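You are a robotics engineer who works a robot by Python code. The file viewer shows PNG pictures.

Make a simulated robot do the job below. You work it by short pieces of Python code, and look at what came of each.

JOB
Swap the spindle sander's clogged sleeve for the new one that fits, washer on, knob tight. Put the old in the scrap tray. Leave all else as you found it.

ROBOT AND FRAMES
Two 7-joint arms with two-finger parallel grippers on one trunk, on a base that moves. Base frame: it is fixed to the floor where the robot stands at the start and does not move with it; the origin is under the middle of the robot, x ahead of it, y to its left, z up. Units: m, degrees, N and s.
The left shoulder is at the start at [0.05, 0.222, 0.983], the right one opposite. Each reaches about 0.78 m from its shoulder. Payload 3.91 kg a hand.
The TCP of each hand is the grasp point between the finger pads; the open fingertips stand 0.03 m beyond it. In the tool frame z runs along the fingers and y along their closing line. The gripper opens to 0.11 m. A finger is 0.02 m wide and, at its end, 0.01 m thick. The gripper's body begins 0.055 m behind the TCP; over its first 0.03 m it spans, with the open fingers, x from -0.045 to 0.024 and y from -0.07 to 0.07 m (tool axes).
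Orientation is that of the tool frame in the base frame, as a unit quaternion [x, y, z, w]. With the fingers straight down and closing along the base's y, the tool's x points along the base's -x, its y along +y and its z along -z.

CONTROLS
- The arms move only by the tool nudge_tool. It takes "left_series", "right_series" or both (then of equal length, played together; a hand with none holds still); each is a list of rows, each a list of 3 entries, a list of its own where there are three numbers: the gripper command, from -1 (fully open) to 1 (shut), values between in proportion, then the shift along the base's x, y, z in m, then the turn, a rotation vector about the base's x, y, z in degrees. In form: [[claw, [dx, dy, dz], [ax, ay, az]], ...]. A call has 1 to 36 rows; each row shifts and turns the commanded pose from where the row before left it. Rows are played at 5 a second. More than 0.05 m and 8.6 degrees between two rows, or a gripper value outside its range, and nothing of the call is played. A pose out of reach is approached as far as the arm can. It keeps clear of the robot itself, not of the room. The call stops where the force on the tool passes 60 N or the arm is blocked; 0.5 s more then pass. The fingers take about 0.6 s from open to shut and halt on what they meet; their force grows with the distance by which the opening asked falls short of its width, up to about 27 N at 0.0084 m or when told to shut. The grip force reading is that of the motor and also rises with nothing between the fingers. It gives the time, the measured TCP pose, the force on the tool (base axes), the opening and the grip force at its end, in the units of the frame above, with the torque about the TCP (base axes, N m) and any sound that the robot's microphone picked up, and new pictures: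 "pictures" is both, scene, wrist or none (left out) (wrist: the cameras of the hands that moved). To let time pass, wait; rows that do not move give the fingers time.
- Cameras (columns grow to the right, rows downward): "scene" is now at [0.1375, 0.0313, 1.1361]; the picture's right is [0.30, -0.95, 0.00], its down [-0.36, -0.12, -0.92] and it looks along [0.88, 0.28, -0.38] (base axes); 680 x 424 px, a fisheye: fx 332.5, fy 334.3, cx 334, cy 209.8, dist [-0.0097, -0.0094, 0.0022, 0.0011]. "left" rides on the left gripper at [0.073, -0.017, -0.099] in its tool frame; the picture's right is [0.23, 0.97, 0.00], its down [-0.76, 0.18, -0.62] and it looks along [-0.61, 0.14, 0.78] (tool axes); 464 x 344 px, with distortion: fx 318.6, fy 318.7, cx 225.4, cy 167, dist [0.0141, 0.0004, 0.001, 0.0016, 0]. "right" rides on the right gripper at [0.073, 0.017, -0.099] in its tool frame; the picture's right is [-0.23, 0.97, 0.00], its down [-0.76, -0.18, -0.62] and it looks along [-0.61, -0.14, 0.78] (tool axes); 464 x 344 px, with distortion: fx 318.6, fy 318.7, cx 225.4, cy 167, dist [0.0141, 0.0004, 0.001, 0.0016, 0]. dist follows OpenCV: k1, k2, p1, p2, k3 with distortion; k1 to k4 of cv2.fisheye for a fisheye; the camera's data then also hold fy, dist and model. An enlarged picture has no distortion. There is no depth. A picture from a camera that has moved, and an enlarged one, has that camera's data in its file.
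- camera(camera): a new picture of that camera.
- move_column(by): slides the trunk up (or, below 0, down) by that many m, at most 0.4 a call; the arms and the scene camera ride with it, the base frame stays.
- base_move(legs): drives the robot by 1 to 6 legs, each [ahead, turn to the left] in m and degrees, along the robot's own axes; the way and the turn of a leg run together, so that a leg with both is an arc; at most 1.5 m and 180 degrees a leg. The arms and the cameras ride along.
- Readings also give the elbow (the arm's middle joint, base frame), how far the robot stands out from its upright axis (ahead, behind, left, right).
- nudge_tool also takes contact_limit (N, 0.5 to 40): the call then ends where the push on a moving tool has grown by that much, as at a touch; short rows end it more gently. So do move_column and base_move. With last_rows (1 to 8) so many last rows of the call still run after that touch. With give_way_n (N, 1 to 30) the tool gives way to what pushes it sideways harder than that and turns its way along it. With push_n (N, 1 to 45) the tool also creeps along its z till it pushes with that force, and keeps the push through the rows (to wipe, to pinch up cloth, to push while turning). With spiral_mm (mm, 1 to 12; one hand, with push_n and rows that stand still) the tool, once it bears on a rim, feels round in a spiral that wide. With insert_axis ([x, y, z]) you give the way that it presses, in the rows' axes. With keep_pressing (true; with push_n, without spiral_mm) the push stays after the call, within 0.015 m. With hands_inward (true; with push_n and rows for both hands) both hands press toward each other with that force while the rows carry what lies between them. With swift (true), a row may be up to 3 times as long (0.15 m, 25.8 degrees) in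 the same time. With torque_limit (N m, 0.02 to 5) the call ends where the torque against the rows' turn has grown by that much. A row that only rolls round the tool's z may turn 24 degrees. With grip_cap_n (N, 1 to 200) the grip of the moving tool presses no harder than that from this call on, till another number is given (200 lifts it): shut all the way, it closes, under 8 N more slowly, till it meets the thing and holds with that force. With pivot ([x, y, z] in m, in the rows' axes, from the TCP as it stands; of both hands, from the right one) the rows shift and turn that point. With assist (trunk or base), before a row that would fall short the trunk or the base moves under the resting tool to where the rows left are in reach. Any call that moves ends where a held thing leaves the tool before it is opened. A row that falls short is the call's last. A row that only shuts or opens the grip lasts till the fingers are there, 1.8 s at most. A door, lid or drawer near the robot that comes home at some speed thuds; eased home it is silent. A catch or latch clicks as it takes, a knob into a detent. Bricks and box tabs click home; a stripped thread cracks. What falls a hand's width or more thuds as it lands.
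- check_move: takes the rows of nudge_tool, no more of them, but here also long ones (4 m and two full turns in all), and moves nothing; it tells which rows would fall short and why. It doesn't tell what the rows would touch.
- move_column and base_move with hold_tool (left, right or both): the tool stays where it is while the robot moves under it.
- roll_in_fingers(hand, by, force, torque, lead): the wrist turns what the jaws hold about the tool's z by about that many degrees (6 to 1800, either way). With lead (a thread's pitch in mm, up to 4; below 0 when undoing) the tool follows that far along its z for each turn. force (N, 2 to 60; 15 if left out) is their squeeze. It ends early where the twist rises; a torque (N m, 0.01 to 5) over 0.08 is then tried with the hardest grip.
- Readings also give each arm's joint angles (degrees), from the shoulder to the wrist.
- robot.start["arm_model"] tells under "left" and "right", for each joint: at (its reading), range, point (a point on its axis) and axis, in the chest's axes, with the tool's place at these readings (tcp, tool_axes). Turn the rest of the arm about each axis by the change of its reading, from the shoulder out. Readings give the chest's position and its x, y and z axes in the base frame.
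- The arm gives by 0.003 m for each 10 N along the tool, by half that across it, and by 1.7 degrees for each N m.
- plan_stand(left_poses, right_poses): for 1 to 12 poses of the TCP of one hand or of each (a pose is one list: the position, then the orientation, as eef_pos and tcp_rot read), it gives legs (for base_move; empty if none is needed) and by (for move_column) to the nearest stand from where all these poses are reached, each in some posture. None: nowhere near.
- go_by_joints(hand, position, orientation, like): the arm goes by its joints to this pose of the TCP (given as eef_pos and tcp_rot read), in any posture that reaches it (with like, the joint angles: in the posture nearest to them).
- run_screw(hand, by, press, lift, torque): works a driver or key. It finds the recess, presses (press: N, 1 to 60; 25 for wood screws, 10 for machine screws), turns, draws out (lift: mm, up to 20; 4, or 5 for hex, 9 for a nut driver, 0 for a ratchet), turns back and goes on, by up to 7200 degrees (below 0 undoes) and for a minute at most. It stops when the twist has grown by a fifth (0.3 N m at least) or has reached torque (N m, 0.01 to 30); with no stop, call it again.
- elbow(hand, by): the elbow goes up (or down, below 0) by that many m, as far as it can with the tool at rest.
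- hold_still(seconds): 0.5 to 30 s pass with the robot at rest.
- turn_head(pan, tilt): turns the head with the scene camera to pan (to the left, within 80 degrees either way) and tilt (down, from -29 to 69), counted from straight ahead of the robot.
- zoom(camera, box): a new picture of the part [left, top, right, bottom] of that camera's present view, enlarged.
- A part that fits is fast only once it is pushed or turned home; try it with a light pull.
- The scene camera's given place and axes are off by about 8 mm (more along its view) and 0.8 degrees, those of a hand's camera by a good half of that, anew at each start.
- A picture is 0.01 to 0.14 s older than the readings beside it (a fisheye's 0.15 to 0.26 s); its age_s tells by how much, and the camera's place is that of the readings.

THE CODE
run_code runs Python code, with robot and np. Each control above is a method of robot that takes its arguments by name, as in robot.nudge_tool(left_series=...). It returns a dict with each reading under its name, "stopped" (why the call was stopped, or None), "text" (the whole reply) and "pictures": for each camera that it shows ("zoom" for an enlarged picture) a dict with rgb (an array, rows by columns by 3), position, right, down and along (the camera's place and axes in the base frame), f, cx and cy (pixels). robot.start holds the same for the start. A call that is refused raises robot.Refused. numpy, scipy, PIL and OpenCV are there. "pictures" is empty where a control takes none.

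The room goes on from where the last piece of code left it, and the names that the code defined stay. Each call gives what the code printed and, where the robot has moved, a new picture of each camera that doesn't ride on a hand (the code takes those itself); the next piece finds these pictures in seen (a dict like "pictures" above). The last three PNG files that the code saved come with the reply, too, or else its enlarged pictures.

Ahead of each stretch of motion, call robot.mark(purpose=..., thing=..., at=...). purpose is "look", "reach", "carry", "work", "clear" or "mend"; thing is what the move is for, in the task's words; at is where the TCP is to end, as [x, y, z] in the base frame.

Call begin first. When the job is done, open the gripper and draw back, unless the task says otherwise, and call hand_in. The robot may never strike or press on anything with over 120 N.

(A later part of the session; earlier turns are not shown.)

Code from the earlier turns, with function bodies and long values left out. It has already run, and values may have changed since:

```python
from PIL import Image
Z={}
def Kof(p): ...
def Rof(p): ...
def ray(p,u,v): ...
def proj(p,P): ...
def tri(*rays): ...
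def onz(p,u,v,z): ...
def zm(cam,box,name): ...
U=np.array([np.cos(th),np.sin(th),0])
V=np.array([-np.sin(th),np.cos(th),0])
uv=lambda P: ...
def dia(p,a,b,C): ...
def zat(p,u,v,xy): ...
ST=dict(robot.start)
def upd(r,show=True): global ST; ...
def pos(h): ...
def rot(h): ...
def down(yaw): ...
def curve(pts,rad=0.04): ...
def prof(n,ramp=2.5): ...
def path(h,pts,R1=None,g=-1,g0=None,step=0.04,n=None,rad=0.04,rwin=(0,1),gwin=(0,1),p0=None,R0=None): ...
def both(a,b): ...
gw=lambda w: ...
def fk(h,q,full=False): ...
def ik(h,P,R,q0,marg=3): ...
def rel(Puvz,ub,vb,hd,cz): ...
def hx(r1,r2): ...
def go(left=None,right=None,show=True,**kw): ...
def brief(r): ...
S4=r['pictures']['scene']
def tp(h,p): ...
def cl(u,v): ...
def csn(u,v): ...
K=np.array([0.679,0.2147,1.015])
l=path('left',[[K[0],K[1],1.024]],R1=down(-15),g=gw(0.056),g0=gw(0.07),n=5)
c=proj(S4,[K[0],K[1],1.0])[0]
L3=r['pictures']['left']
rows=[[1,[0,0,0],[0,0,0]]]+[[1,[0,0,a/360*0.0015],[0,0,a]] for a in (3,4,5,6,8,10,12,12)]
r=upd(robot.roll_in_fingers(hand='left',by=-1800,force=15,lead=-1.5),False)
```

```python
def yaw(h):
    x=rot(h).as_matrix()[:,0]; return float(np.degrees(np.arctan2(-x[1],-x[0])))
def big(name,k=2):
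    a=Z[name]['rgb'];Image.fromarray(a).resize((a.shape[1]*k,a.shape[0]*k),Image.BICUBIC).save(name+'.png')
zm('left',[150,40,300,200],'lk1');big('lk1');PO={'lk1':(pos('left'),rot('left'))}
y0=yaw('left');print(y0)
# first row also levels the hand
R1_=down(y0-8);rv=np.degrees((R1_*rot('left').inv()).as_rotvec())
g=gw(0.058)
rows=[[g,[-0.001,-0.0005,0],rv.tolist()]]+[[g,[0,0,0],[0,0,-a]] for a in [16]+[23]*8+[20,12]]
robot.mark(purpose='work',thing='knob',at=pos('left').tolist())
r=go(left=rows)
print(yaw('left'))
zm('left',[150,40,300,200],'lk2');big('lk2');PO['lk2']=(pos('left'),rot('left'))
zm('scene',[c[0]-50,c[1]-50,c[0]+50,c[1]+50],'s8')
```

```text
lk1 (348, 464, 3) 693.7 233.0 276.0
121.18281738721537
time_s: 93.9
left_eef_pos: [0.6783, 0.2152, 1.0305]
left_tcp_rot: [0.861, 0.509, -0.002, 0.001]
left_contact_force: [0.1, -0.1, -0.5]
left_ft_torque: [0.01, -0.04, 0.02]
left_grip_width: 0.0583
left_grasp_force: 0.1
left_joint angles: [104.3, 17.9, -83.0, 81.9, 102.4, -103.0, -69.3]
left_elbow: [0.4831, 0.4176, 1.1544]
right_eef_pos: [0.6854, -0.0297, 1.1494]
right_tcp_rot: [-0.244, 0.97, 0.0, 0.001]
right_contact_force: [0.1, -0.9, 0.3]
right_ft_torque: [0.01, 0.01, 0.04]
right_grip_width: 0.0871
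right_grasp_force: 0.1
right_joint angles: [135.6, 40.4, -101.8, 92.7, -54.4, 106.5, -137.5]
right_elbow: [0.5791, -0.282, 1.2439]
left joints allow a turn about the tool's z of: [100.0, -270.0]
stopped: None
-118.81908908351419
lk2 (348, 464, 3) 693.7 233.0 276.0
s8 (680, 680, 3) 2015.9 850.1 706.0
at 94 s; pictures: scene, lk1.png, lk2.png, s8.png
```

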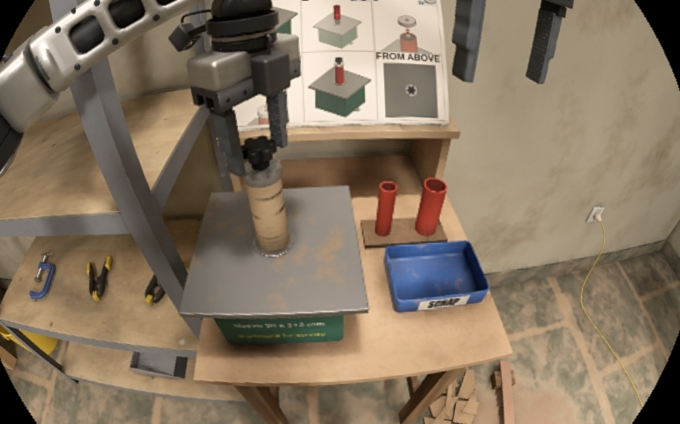

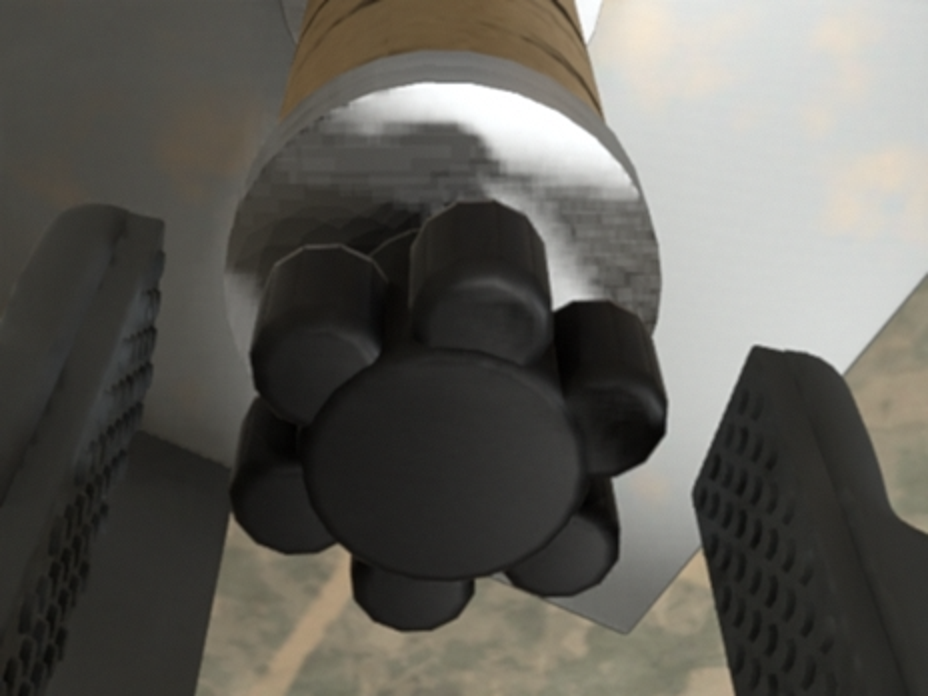

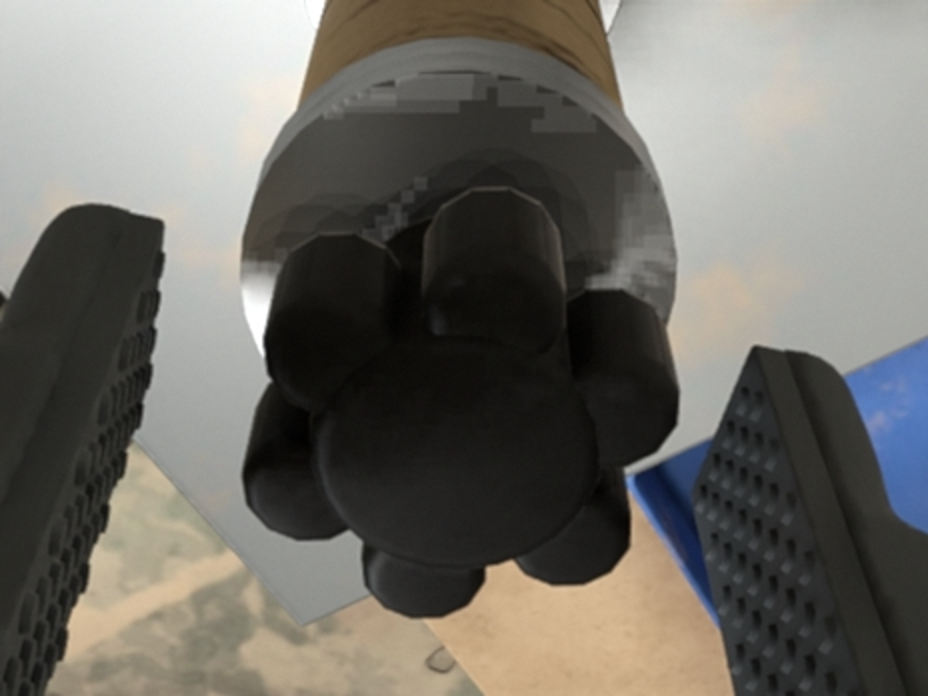

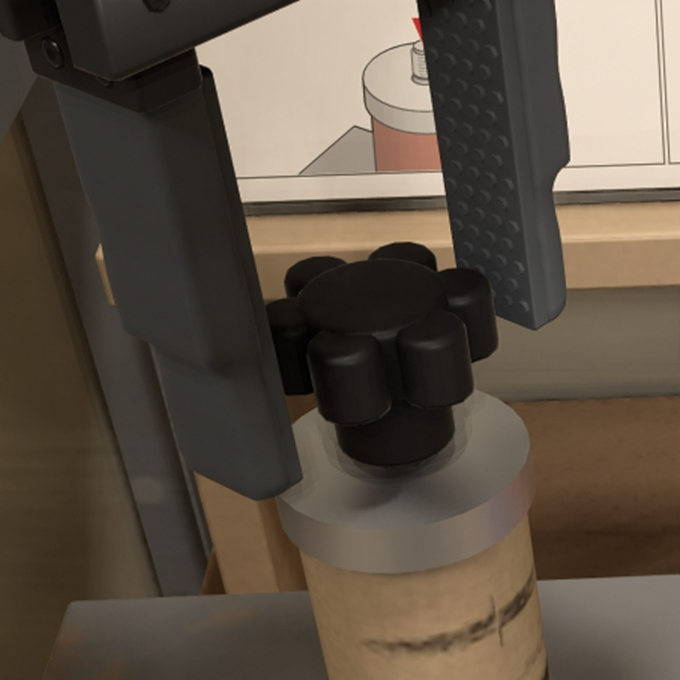

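```python
obs=[(Z['lk1'],PO['lk1'],(443,464),1.0195),(Z['lk2'],PO['lk2'],(456,451),1.0195)]
A=[];b=[]
for p,(P,R),px,z in obs:
    X=onz(p,(px[0]-.5)/2,(px[1]-.5)/2,z);M=R.as_matrix()[:2,:2];print(X,R.inv().apply(X-P))
    A.append(np.c_[np.eye(2),M]);b.append(X[:2])
print('axis, cam offset',np.linalg.lstsq(np.vstack(A),np.concatenate(b),rcond=None)[0].round(4))
robot.mark(purpose='work',thing='knob',at=(pos('left')+[0,0,0.005]).tolist())
r=upd(robot.roll_in_fingers(hand='left',by=-1800,force=15,lead=-1.5),False);brief(r)
print(yaw('left'))
zm('scene',[c[0]-50,c[1]-50,c[0]+50,c[1]+50],'s9')
zm('left',[150,40,300,200],'lk3');big('lk3');PO['lk3']=(pos('left'),rot('left'))
```

```text
[0.6811 0.217  1.0195] [-0.00152401 -0.00205856  0.01015528]
[0.6786 0.2147 1.0195] [-0.00024439  0.00050732  0.01100104]
axis, cam offset [ 0.6805  0.2151 -0.0013 -0.0015]
time_s: 143.6
left_eef_pos: [0.6808, 0.2142, 1.0336]
left_tcp_rot: [0.35, 0.937, 0.0, 0.001]
left_contact_force: [0.1, -0.5, -0.3]
left_mean force: [0.08, -0.13, 0.39]
left_ft_torque: [-0.01, -0.02, 0.03]
left_grip_width: 0.0581
left_grasp_force: 0.1
left_joint angles: [93.3, 14.7, -66.5, 81.4, 89.6, -114.5, 9.6]
left_elbow: [0.4988, 0.4027, 1.1]
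right_eef_pos: [0.6854, -0.0296, 1.1493]
right_tcp_rot: [-0.244, 0.97, 0.0, 0.001]
right_contact_force: [0.1, 0.2, -0.5]
right_mean force: [0.12, -0.03, -0.03]
right_ft_torque: [0.0, 0.01, -0.01]
right_grip_width: 0.0871
right_grasp_force: 0.1
right_joint angles: [135.6, 40.4, -101.8, 92.7, -54.4, 106.4, -137.5]
right_elbow: [0.5791, -0.282, 1.2439]
fingers rolled: -473.0
strokes: 6
stopped: it turns too hard, or the strokes slip, at about 0.83 N m
stopped: it turns too hard, or the strokes slip, at about 0.83 N m
-40.96463132464486
s9 (680, 680, 3) 2015.9 850.1 706.0
lk3 (348, 464, 3) 693.7 233.0 276.0
at 144 s; pictures: scene, s9.png, lk3.png
```

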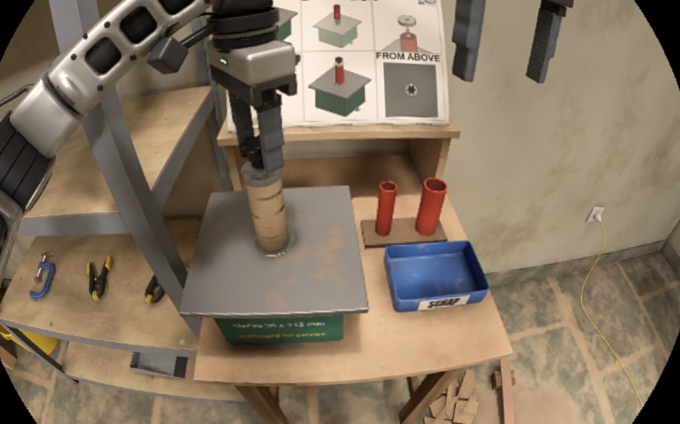

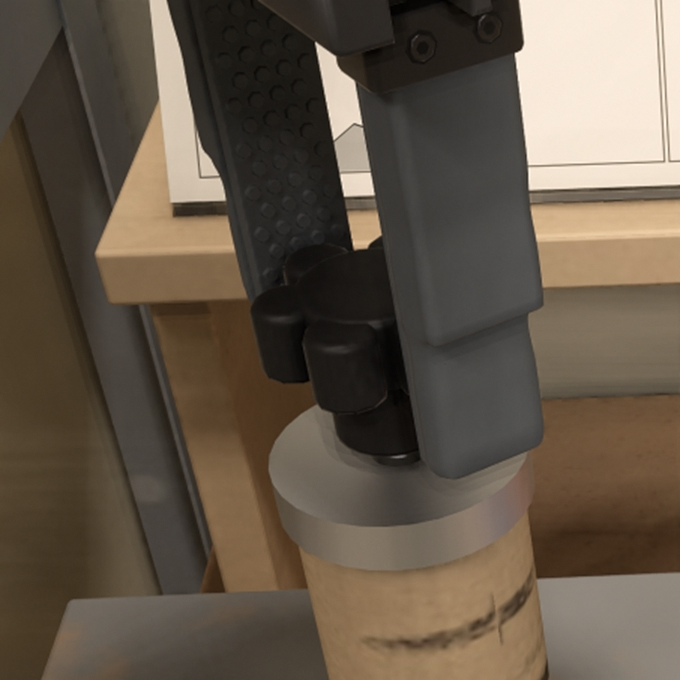

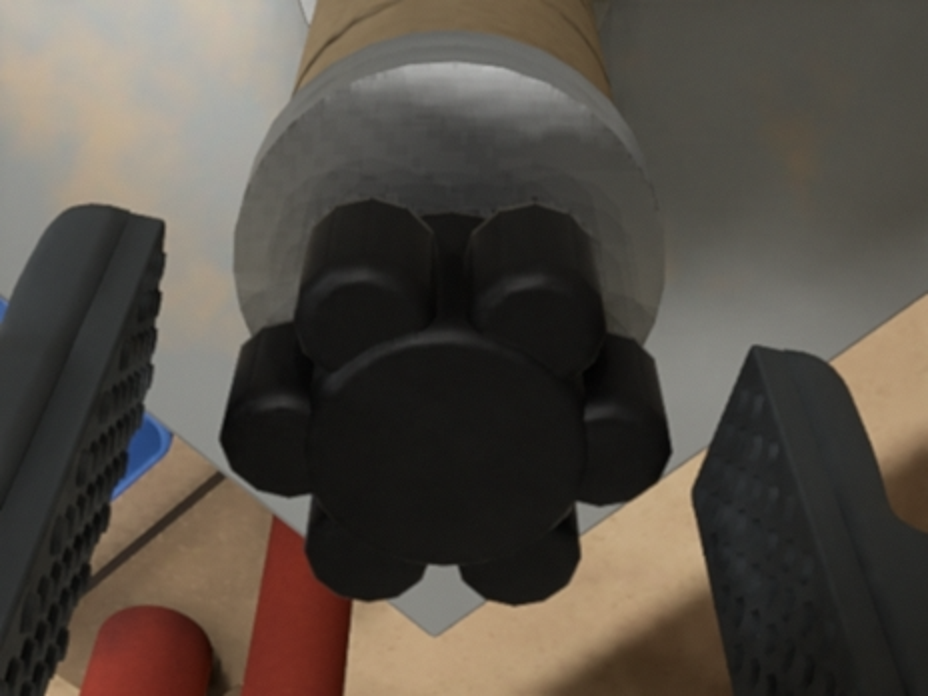

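```python
zm('scene',[60,0,300,160],'arm9')
P,Rt,pts=fk('left',ST['left_joint angles'],True)
Rc=np.array(ST['chest axes']).T;Cp=np.array(ST['chest position'])
W=(Rc@pts.T).T+Cp;print([uv(w) for w in W])
cam=tp('left',[0.073,-0.017,-0.099]);a,b=W[3],W[5];d=(b-a)/np.linalg.norm(b-a)
print('cam',cam,'dist to forearm axis',np.linalg.norm(np.cross(cam-a,d)))
Rr=robot.camera(camera='right')['pictures']['right']
Image.fromarray(Rr['rgb']).resize((928,688),Image.LANCZOS).save('r9.png')
```

```text
arm9 (680, 680, 3) 524.0 733.9 658.9
[array([0.3027, 0.1226, 1.077 ]), array([0.3024, 0.187 , 1.077 ]), array([0.3885, 0.2101, 1.082 ]), array([0.5938, 0.2462, 1.1018]), array([0.645 , 0.1767, 1.1399]), array([0.7146, 0.0127, 1.2212]), array([0.7145, 0.0127, 1.1662])]
cam [0.61434624 0.24929052 1.13245117] dist to forearm axis 0.05704187997540267
at 144 s; pictures: arm9.png, r9.png
```

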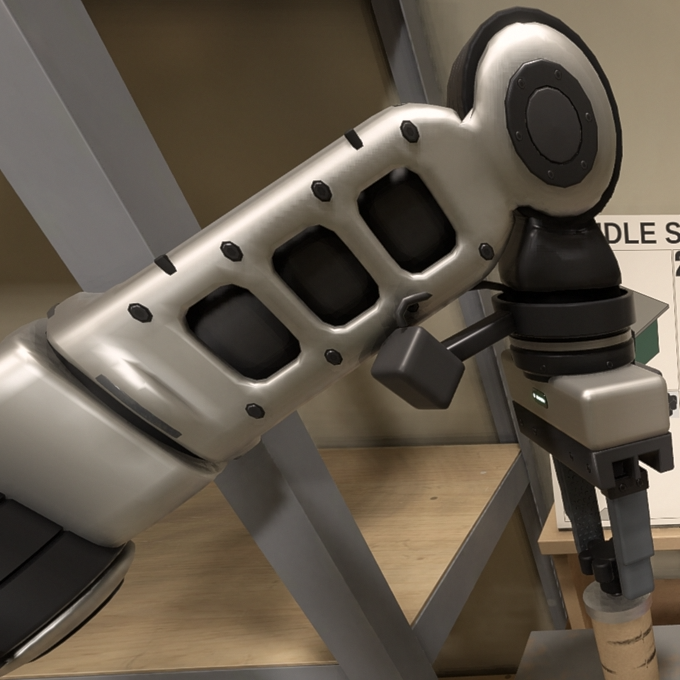

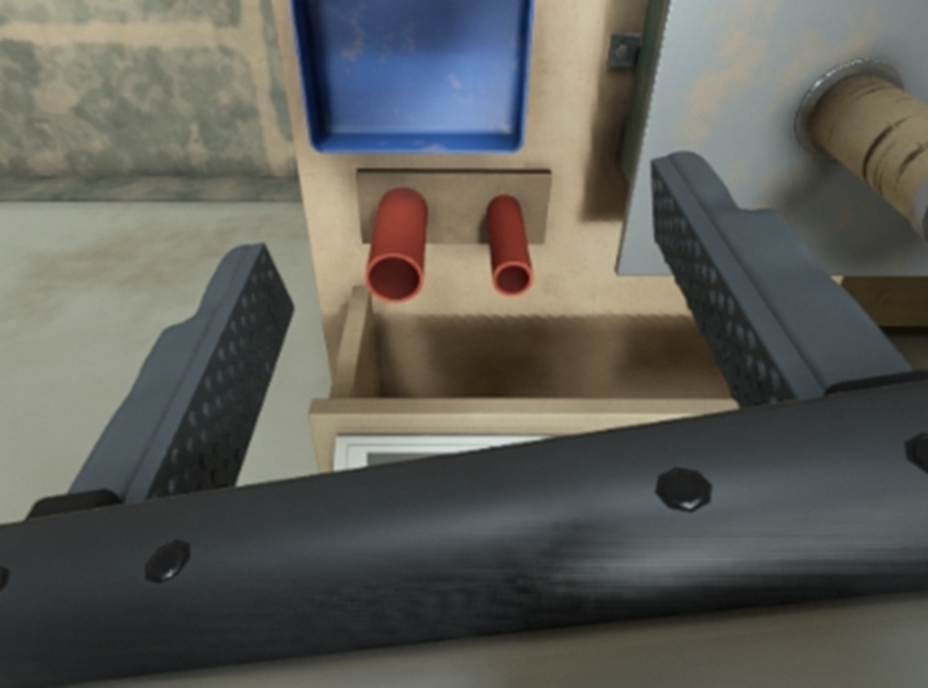

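```python
robot.mark(purpose='mend',thing='left elbow clear of hand camera and post',at=pos('left').tolist())
r=upd(robot.elbow(hand='left',by=0.15),False);brief(r)
def armgap(h='left'):
    P,Rt,pts=fk(h,ST[h+'_joint angles'],True)
    W=(np.array(ST['chest axes'])  .T@pts.T).T+np.array(ST['chest position'])
    cam=tp(h,[0.073,-0.017 if h=='left' else 0.017,-0.099]);a,b=W[3],W[5];d=(b-a)/np.linalg.norm(b-a)
    t=np.clip((cam-a)@d,0,np.linalg.norm(b-a))
    pc=0.688*U+0.176*V;d2=(b-a)[:2]/np.linalg.norm((b-a)[:2]);e=(pc-a)[:2]
    return dict(cam=round(float(np.linalg.norm(cam-a-t*d)),3),post=round(float(abs(d2[0]*e[1]-d2[1]*e[0])),3))
print(armgap(),yaw('left'))
```

```text
time_s: 145.5
left_eef_pos: [0.6807, 0.2145, 1.0338]
left_tcp_rot: [0.35, 0.937, 0.001, 0.001]
left_contact_force: [0.4, 0.1, -1.2]
left_ft_torque: [0.01, -0.03, 0.0]
left_grip_width: 0.0581
left_grasp_force: 0.0
left_joint angles: [128.3, 13.3, -118.0, 81.5, 129.7, -81.3, -2.2]
left_elbow: [0.4479, 0.3806, 1.2519]
right_eef_pos: [0.6852, -0.0295, 1.1495]
right_tcp_rot: [-0.244, 0.97, 0.001, 0.002]
right_contact_force: [0.1, -0.2, -0.1]
right_ft_torque: [0.05, 0.0, -0.01]
right_grip_width: 0.0871
right_grasp_force: 0.1
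right_joint angles: [135.6, 40.5, -101.8, 92.8, -54.5, 106.4, -137.5]
right_elbow: [0.5792, -0.2809, 1.2475]
stopped: None
{'cam': 0.097, 'post': 0.081} -40.96468026865153
at 145 s; pictures: scene
```

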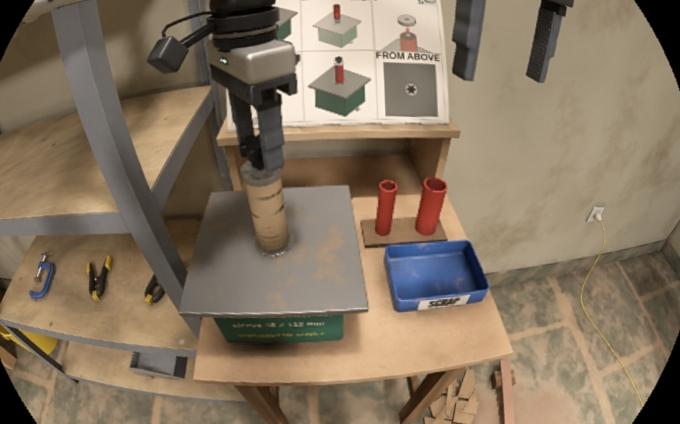

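```python
def rollrows(ang,g,dz=0,mx=23):
    n=1
    while np.diff(prof(n,1.5)).max()*abs(ang)>mx:n+=1
    return [[g,[0,0,float(dz*f)],[0,0,float(ang*f)]] for f in np.diff(prof(n,1.5))]
still=lambda g,n=1:[[g,[0,0,0],[0,0,0]]]*n
def rep(r,h='left'):
    print(r['stopped'],'pos',pos(h),'yaw',round(yaw(h),1),'F',r.get(h+'_mean force',r[h+'_contact_force']),'T',r[h+'_ft_torque'],'w',r[h+'_grip_width'],'elb',r[h+'_elbow'][2],armgap(h),[l for l in r['text'].split('\n') if 'sound' in l or 'heard' in l])
robot.mark(purpose='work',thing='knob',at=pos('left').tolist())
rows=rollrows(-178-yaw('left'),gw(0.058))+still(1)+still(1,2)
r=go(left=rows,show=False,grip_cap_n=18);rep(r)
zm('left',[150,40,300,200],'lk4');big('lk4')
if r['stopped'] is None and r['left_grip_width']<0.0395:
    r=go(left=rollrows(240,1,0.002)+still(1,3),show=False,torque_limit=0.4);rep(r)
    zm('scene',[c[0]-50,c[1]-50,c[0]+50,c[1]+50],'s10')
```

```text
None pos [0.6805 0.2151 1.0317] yaw -178.2 F [-0.42, 2.16, 0.22] T [0.12, 0.05, -0.03] w 0.0381 elb 1.201 {'cam': 0.117, 'post': 0.062} []
lk4 (348, 464, 3) 693.7 233.0 276.0
stopped in row 3 (left hand): the torque grew by the amount asked; the commanded pose is now the measured one pos [0.6814 0.215  1.0321] yaw -171.1 F [-1.1, 3.9, -0.4] T [-0.04, 0.08, -0.03] w 0.0415 elb 1.1976 {'cam': 0.117, 'post': 0.062} []
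s10 (680, 680, 3) 2015.9 850.1 706.0
at 150 s; pictures: scene, lk4.png, s10.png
```

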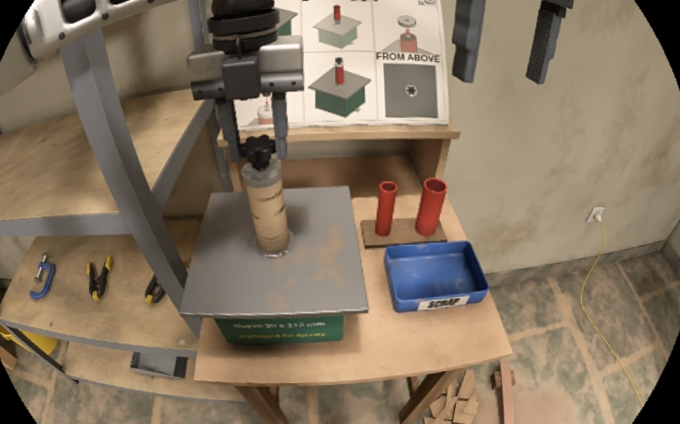

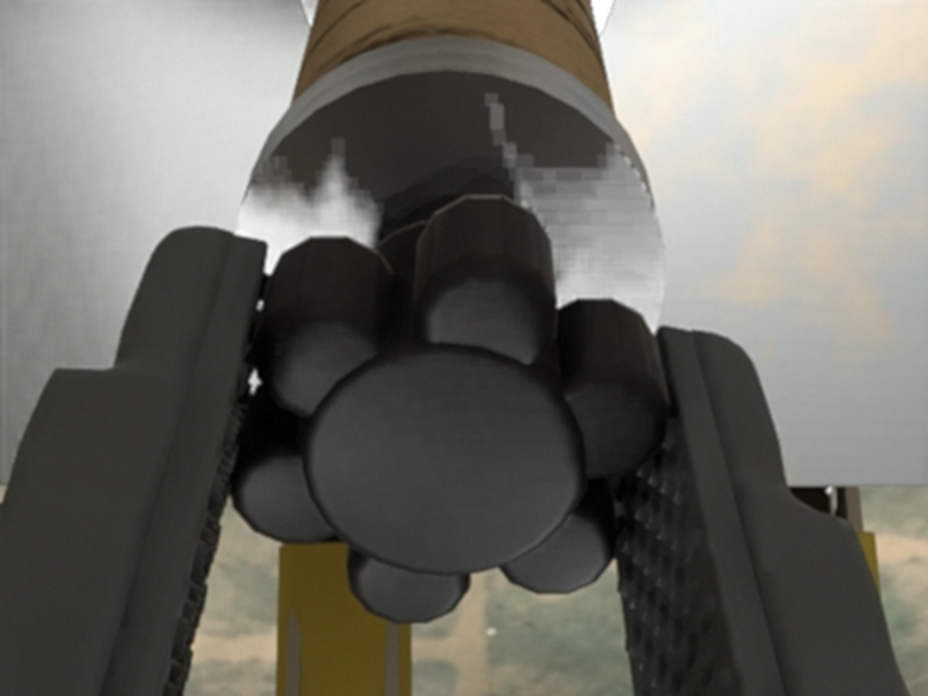

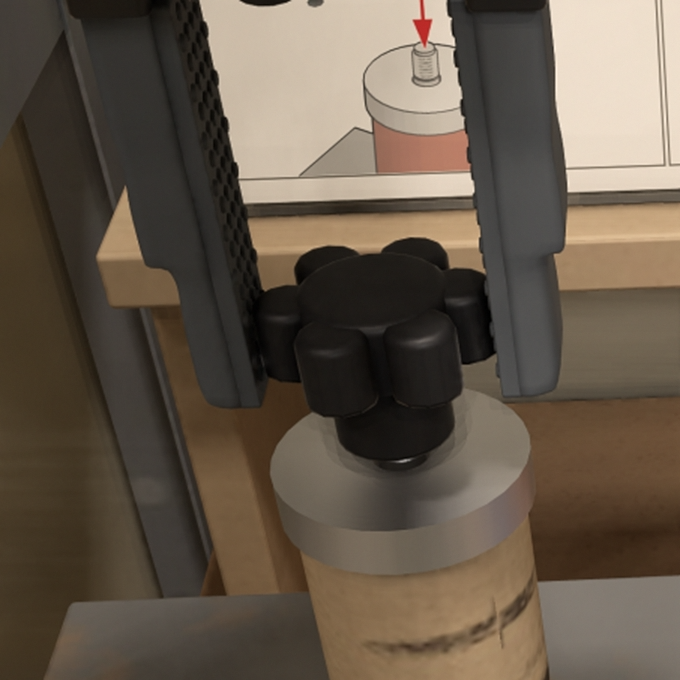

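```python
zm('left',[150,40,300,200],'lk5');big('lk5')
robot.mark(purpose='work',thing='knob',at=(pos('left')+[0,0,0.004]).tolist())
r=go(left=[[1,[-0.0003,0.0002,0.001],[0,0,0]]]*2+[[1,[0,0,0.001],[0,0,0]]]*2+still(1,3),show=False,contact_limit=8);rep(r)
zm('scene',[c[0]-50,c[1]-50,c[0]+50,c[1]+50],'s11')
```

```text
lk5 (348, 464, 3) 693.7 233.0 276.0
stopped in row 5 (left hand): the force on the tool changed by as much as was asked; the commanded pose now lies on the row's line, as far along as the tool got pos [0.6814 0.215  1.0321] yaw -170.9 F [-0.6, 0.1, -0.2] T [0.0, 0.05, -0.06] w 0.0415 elb 1.2019 {'cam': 0.119, 'post': 0.063} []
s11 (680, 680, 3) 2015.9 850.1 706.0
at 151 s; pictures: scene, lk5.png, s11.png
```

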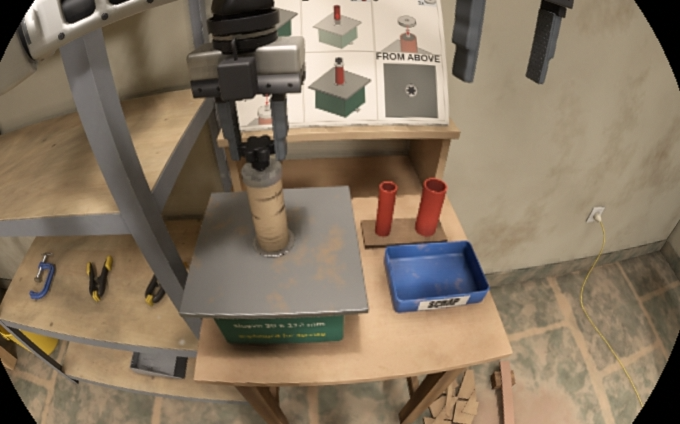

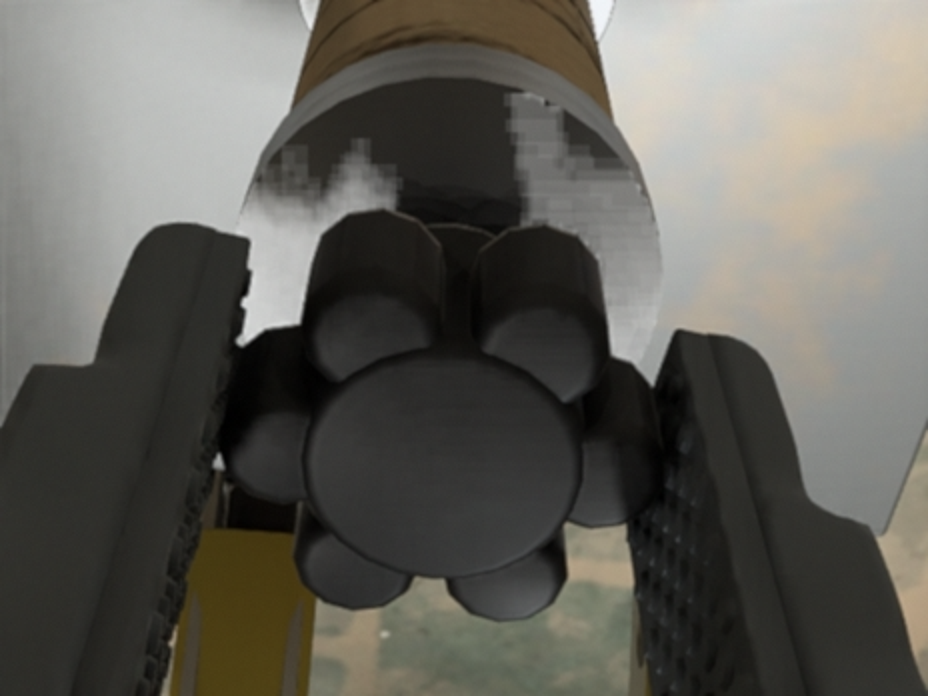

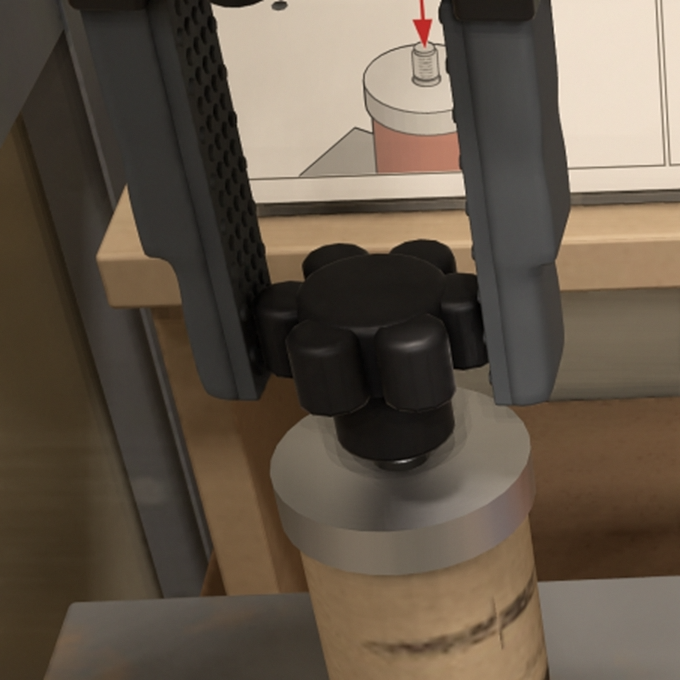

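```python
rows=[[1,[0,0,0.0004],[0,0,2]]]*2+[[1,[0,0,0.00002],[0,0,3]]]*18+still(1,2)
r=go(left=rows,show=False,torque_limit=0.25,grip_cap_n=200);rep(r)
zm('left',[150,40,300,200],'lk6');big('lk6')
zm('scene',[c[0]-50,c[1]-50,c[0]+50,c[1]+50],'s12')
```

```text
None pos [0.681  0.2152 1.0326] yaw -112.8 F [0.17, -0.11, 0.23] T [0.0, -0.01, -0.02] w 0.0413 elb 1.2146 {'cam': 0.11, 'post': 0.065} []
lk6 (348, 464, 3) 693.7 233.0 276.0
s12 (680, 680, 3) 2015.9 850.1 706.0
at 156 s; pictures: scene, lk6.png, s12.png
```

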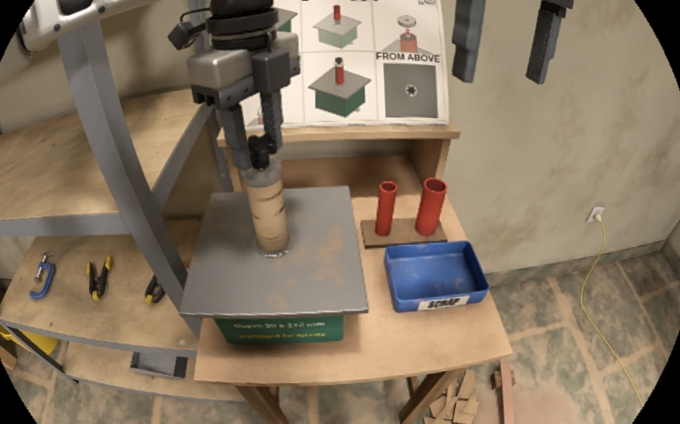

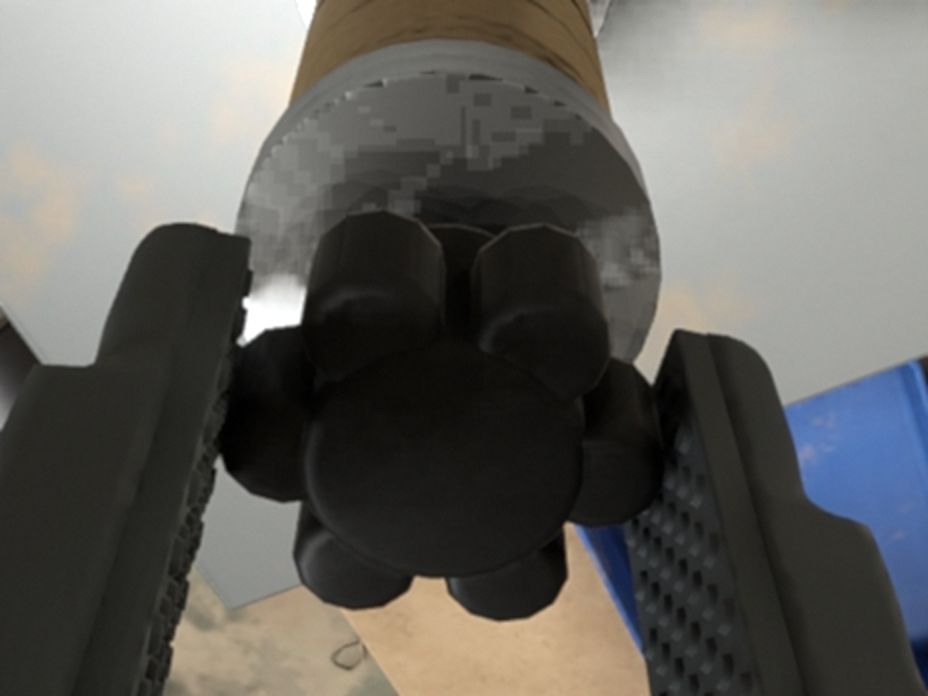

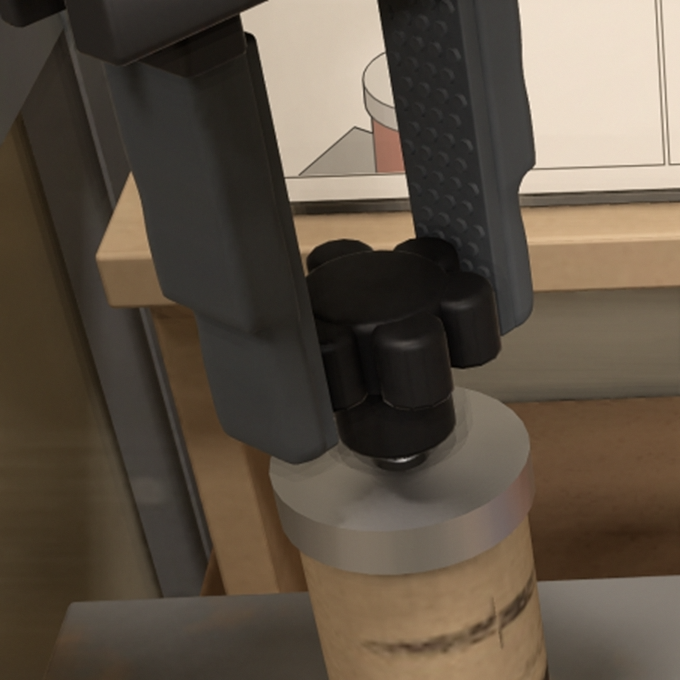

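```python
KOFF=(pos('left').copy(),yaw('left'))
robot.mark(purpose='carry',thing='knob',at=(pos('left')+[0,0,0.025]).tolist())
r=go(left=[[1,[0,0,d],[0,0,0]] for d in (0.001,0.0015,0.002,0.003,0.004,0.005,0.005,0.004)],show=False,contact_limit=6);rep(r)
zm('scene',[c[0]-50,c[1]-55,c[0]+50,c[1]+45],'s13')
```

```text
None pos [0.6812 0.214  1.0583] yaw -113.0 F [-0.3, 0.6, -1.1] T [-0.01, 0.01, 0.04] w 0.0413 elb 1.2264 {'cam': 0.108, 'post': 0.069} []
s13 (680, 680, 3) 2005.3 849.2 736.3
at 157 s; pictures: scene, s13.png
```

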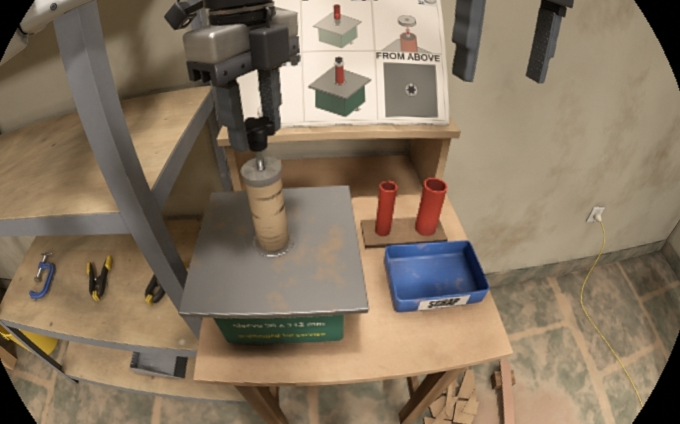

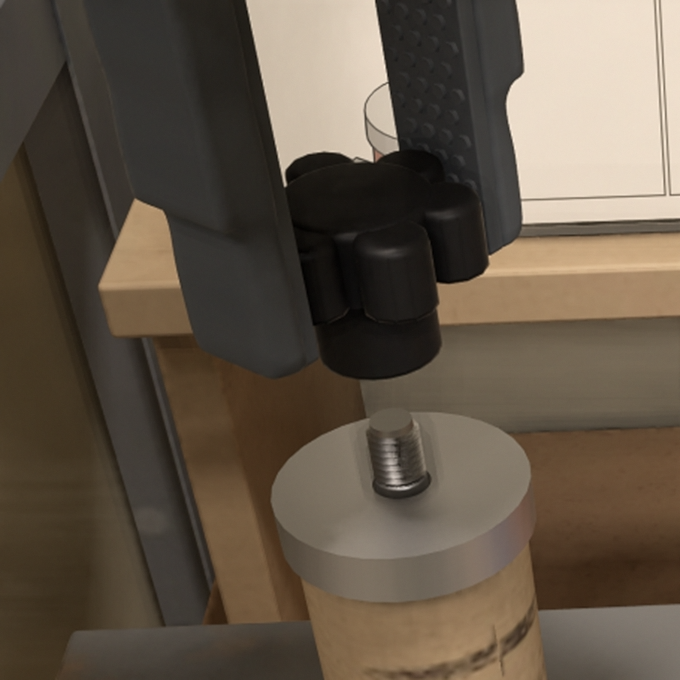

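```python
def B_(u,v,z): return u*U+v*V+np.array([0,0,z])
AX=np.array([0.6805,0.2148,0])
at=lambda z: AX+[0,0,z]
zm('left',[150,40,300,200],'lk7')
l=path('left',[B_(0.55,0.05,1.08),B_(0.52,0.21,1.08)],R1=down(-20),g=1,rad=0.07)
rr=path('right',[at(1.10)+[0,-0.02,0],at(1.045)],R1=down(48),g=gw(0.066),g0=gw(0.087),rad=0.05)
d=4;rr=still(gw(0.087),d)+rr;n=max(len(l),len(rr));l=l+still(1,n-len(l));rr=rr+still(rr[-1][0],n-len(rr))
print(n)
robot.mark(purpose='reach',thing='washer (left hand holds the knob aside)',at=at(1.007).tolist())
r=go(left=l,right=rr,pictures='both')
if r:
    print(armgap('left'),armgap('right'))
    zm('scene',[c[0]-50,c[1]-50,c[0]+50,c[1]+50],'s14')
    zm('right',[150,20,320,200],'rw1');big('rw1');PO['rw1']=(pos('right'),rot('right'))
```

```text
lk7 (348, 464, 3) 693.7 233.0 276.0
15
time_s: 161.0
left_eef_pos: [0.4383, 0.3507, 1.0797]
left_tcp_rot: [0.173, 0.985, -0.002, 0.001]
left_contact_force: [0.1, -0.3, -0.5]
left_ft_torque: [0.01, 0.02, 0.02]
left_grip_width: 0.0413
left_grasp_force: 26.7
left_joint angles: [153.0, 65.3, -114.7, 128.5, 130.2, -101.2, 25.0]
left_elbow: [0.2319, 0.5359, 1.201]
right_eef_pos: [0.6813, 0.2142, 1.0427]
right_tcp_rot: [-0.406, 0.914, 0.003, -0.001]
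right_contact_force: [-0.2, 0.4, -0.1]
right_ft_torque: [0.01, 0.02, -0.01]
right_grip_width: 0.0659
right_grasp_force: 0.0
right_joint angles: [117.3, 0.2, -101.2, 65.3, -60.4, 91.9, -148.1]
right_elbow: [0.6135, -0.065, 1.2099]
left joints allow a turn about the tool's z of: [200.0, -150.0]
right joints allow a turn about the tool's z of: [340.0, -20.0]
stopped: None
{'cam': 0.085, 'post': 0.124} {'cam': 0.101, 'post': 0.108}
s14 (680, 680, 3) 2015.9 850.1 706.0
rw1 (348, 464, 3) 616.8 213.7 284.0
at 161 s; pictures: scene, lk7.png, s14.png, rw1.png
```

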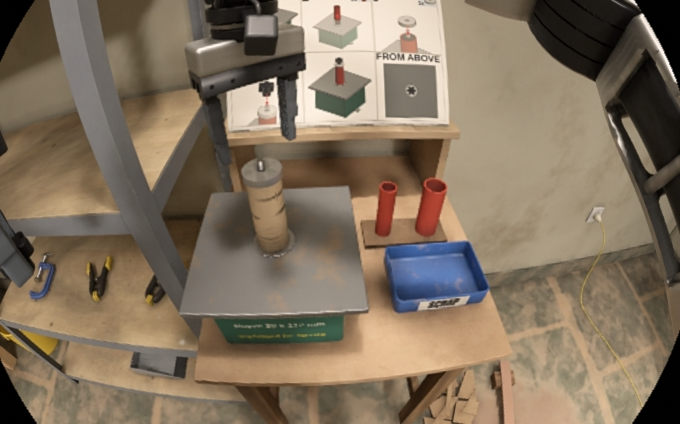

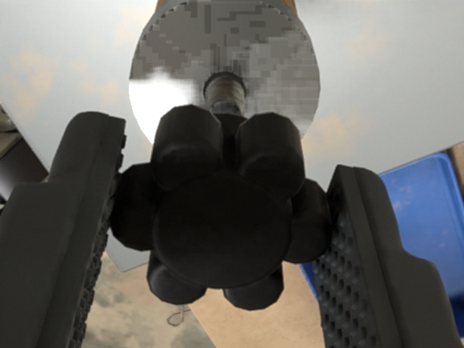

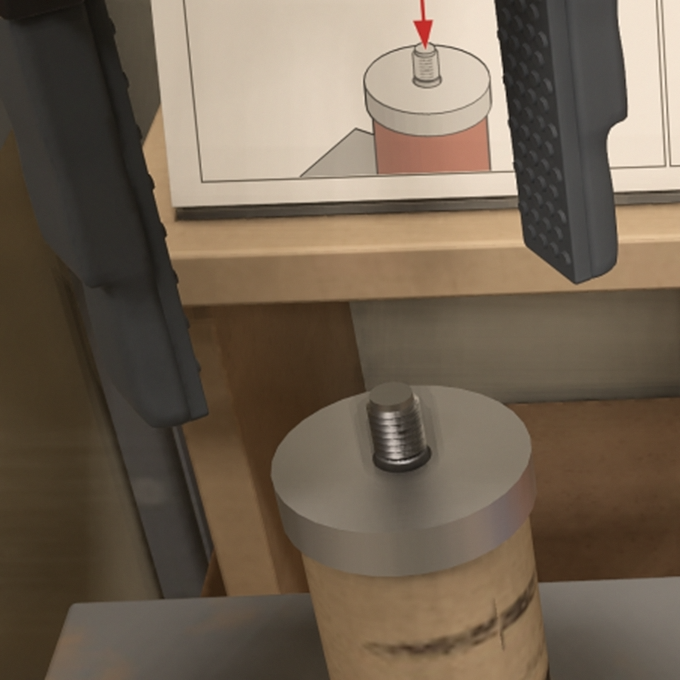

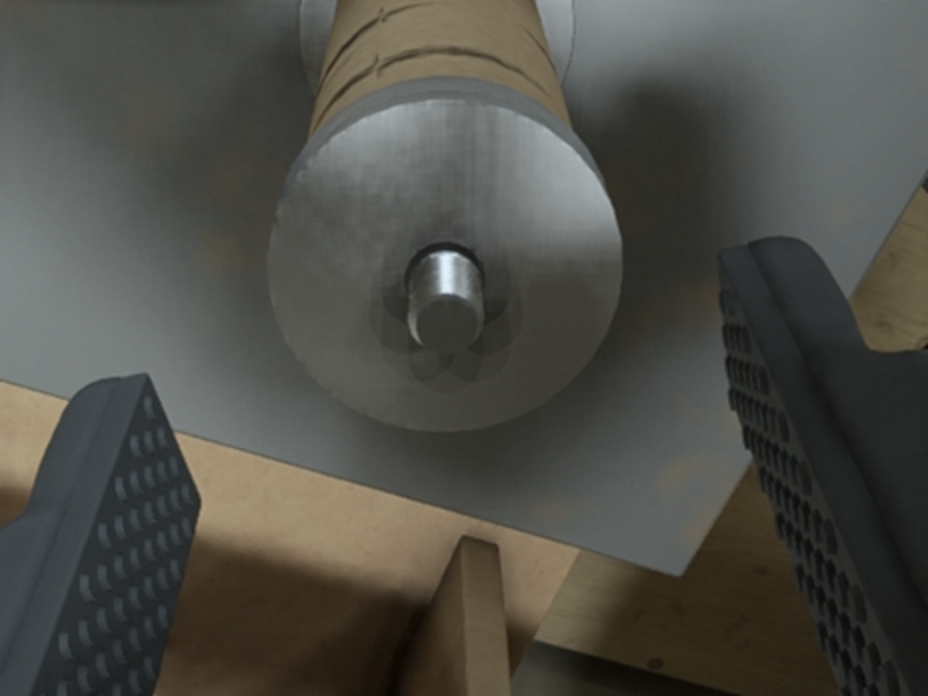

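```python
w=ST['right_grip_width']/2+0.0021
rw=Z['rw1'];s=Z['s14']
cs={'-y near':(0.01,-w,0.03),'-y far':(-0.01,-w,0.03),'+y near':(0.01,w,0.03),'+y far':(-0.01,w,0.03)}
for n,p in cs.items(): print(n,(proj(rw,tp('right',p))[0]*2+0.5).round(0),proj(s,tp('right',p))[0].round(0))
def circ(p,pts,z):
    X=np.array([onz(p,u,v,z)[:2] for u,v in pts]);A=np.c_[2*X,np.ones(len(X))];s=np.linalg.lstsq(A,(X**2).sum(1),rcond=None)[0]
    return s[:2].round(4),round(2*float(np.sqrt(s[2]+s[:2]@s[:2])),4)
h2=lambda pts,o=(0,0):[((u-o[0]-.5)/2,(v-o[1]-.5)/2) for u,v in pts]
wp=[(268,270),(445,98),(622,262),(445,432),(320,140),(570,141),(320,383),(570,381)]
sp=[(272,470),(531,441),(400,385),(402,532)]
for z in (0.978,0.982,0.986,0.99): print(z,circ(rw,h2(wp),z),circ(s,sp,z))
```

```text
-y near [123. 381.] [550. 243.]
-y far [182. 514.] [496. 202.]
+y near [716. 255.] [194. 365.]
+y far [730. 406.] [147. 316.]
0.978 (array([0.6809, 0.2172]), 0.0509) (array([0.6765, 0.2088]), 0.0489)
0.982 (array([0.6794, 0.2161]), 0.0496) (array([0.6711, 0.2062]), 0.0481)
0.986 (array([0.6779, 0.2149]), 0.0484) (array([0.6658, 0.2037]), 0.0472)
0.99 (array([0.6764, 0.2138]), 0.0471) (array([0.6605, 0.2011]), 0.0462)
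at 161 s; pictures: none, as the robot has not moved
```

```python
so=(21,44)
for z in (0.982,0.984,0.986,0.988): print(z,circ(rw,h2(wp,(11,-5)),z),circ(s,[(u-so[0],v-so[1]) for u,v in sp],z))
c0,d0=circ(s,[(u-so[0],v-so[1]) for u,v in sp],0.984)
o=np.array(s['position']);dv=(c0-o[:2])/np.linalg.norm(c0-o[:2]);fr=c0-dv*d0/2
print('washer front top/bottom',zat(s,412-so[0],531-so[1],fr),zat(s,418-so[0],574-so[1],fr),'stud top',zat(s,391-so[0],396-so[1],c0))
```

```text
0.982 (array([0.6809, 0.2152]), 0.0499) (array([0.6844, 0.2154]), 0.0502)
0.984 (array([0.6801, 0.2147]), 0.0492) (array([0.6816, 0.214 ]), 0.0497)
0.986 (array([0.6794, 0.2141]), 0.0486) (array([0.6788, 0.2126]), 0.0493)
0.988 (array([0.6786, 0.2136]), 0.048) (array([0.676 , 0.2112]), 0.0487)
washer front top/bottom [0.6589 0.2037 0.9836] [0.6588 0.2041 0.9739] stud top [0.6816 0.2141 0.997 ]
at 161 s; pictures: none, as the robot has not moved
```

```python
AX=np.array([0.6803,0.2144,0])
robot.mark(purpose='reach',thing='washer',at=at(1.005).tolist())
rr=path('right',[at(1.005)],R1=down(48),g=gw(0.060),g0=gw(0.066),n=5)+still(1,3)
r=go(right=rr,show=False,grip_cap_n=15);rep(r,'right')
zm('scene',[c[0]-50,c[1]-50,c[0]+50,c[1]+50],'s15')
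zm('right',[150,40,320,220],'rw2');big('rw2');PO['rw2']=(pos('right'),rot('right'))
```

```text
None pos [0.6795 0.2155 1.0057] yaw 48.2 F [2.15, -0.28, 0.62] T [0.03, -0.08, 0.01] w 0.047 elb 1.1991 {'cam': 0.105, 'post': 0.097} []
s15 (680, 680, 3) 2015.9 850.1 706.0
rw2 (348, 464, 3) 616.8 213.7 245.4
at 164 s; pictures: scene, s15.png, rw2.png
```

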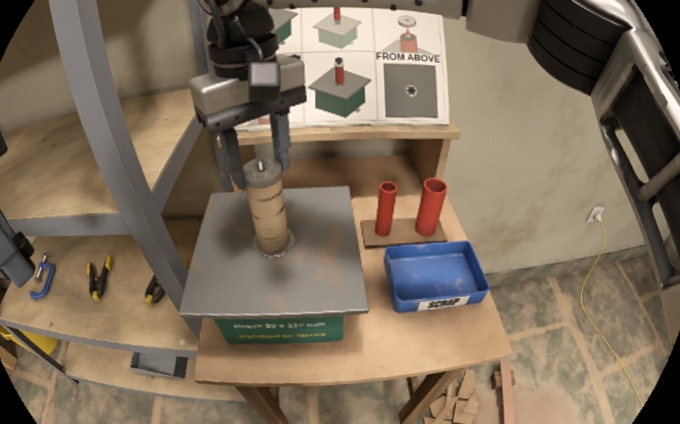

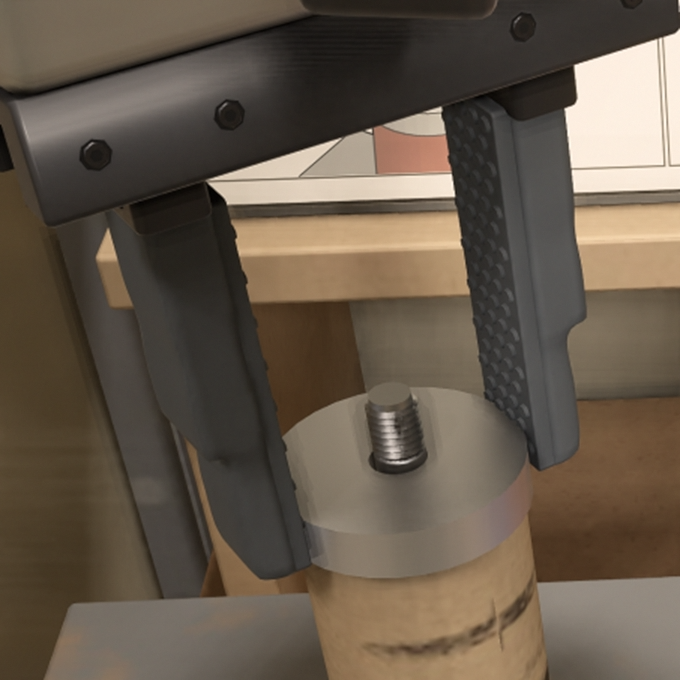

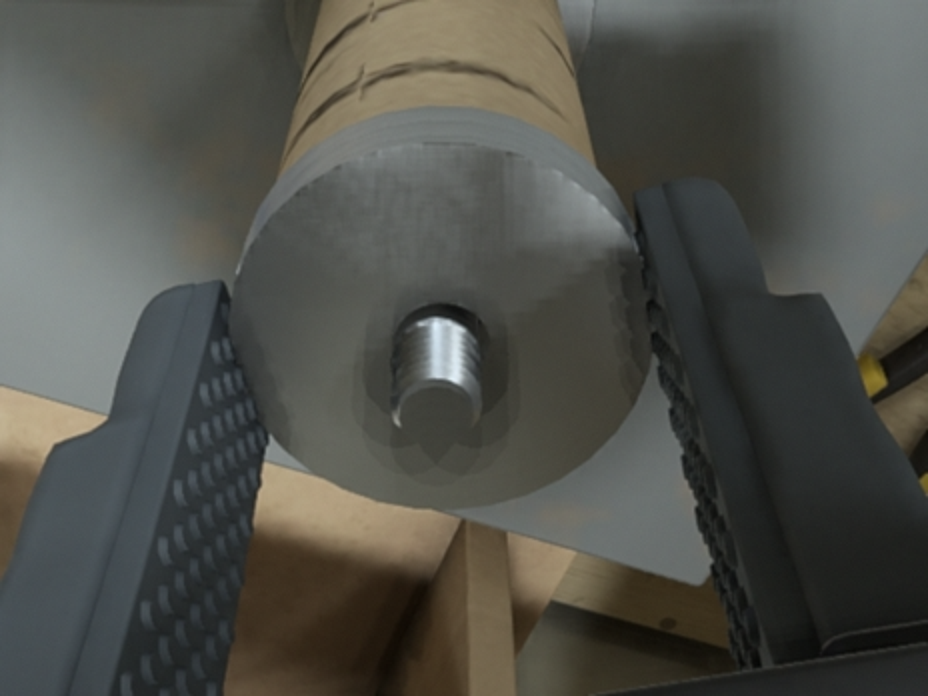

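```python
WP=B_(0.635,-0.060,0);print(WP)
W_ON=pos('right').copy()
robot.mark(purpose='carry',thing='washer',at=(WP+[0,0,0.892]).tolist())
r=go(right=[[1,[0.0005,-0.0005,0.002],[0,0,0]]]+[[1,[0,0,d],[0,0,0]] for d in (0.004,0.005,0.005,0.005,0.005)],show=False,contact_limit=10);rep(r,'right')
if r['stopped'] is None and r['right_grip_width']>0.044:
    p=pos('right')
    rr=path('right',[[p[0],p[1],1.05],WP+[0,0,1.05],WP+[0,0,0.902]],R1=down(50),g=1,rad=[0.018,0.04],step=0.035)
    r=go(right=rr,show=False);rep(r,'right')
    if r['stopped'] is None:
        r=go(right=[[1,[0,0,-0.003],[0,0,0]]]*2+[[1,[0,0,-0.0015],[0,0,0]]]*8,show=False,contact_limit=3);rep(r,'right')
cw=proj(S4,WP+[0,0,0.87])[0]
zm('scene',[cw[0]-50,cw[1]-55,cw[0]+50,cw[1]+45],'s16')
zm('right',[150,40,320,220],'rw3');big('rw3');PO['rw3']=(pos('right'),rot('right'))
```

```text
[0.62589145 0.12282056 0.        ]
None pos [0.6802 0.2163 1.0342] yaw 48.3 F [-0.5, 0.6, 0.4] T [0.03, 0.03, -0.02] w 0.047 elb 1.2074 {'cam': 0.101, 'post': 0.101} []
None pos [0.6253 0.1208 0.902 ] yaw 49.7 F [-0.1, -0.2, -2.0] T [-0.05, 0.01, 0.0] w 0.047 elb 1.1751 {'cam': 0.117, 'post': 0.002} []
stopped in row 7 (right hand): the force on the tool changed by as much as was asked; the commanded pose now lies on the row's line, as far along as the tool got pos [0.6251 0.1224 0.8919] yaw 49.7 F [0.1, -0.3, -0.2] T [0.0, 0.0, 0.06] w 0.047 elb 1.1712 {'cam': 0.116, 'post': 0.003} []
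s16 (680, 680, 3) 2155.8 395.2 -56.0
rw3 (348, 464, 3) 616.8 213.7 245.4
at 170 s; pictures: scene, s16.png, rw3.png
```

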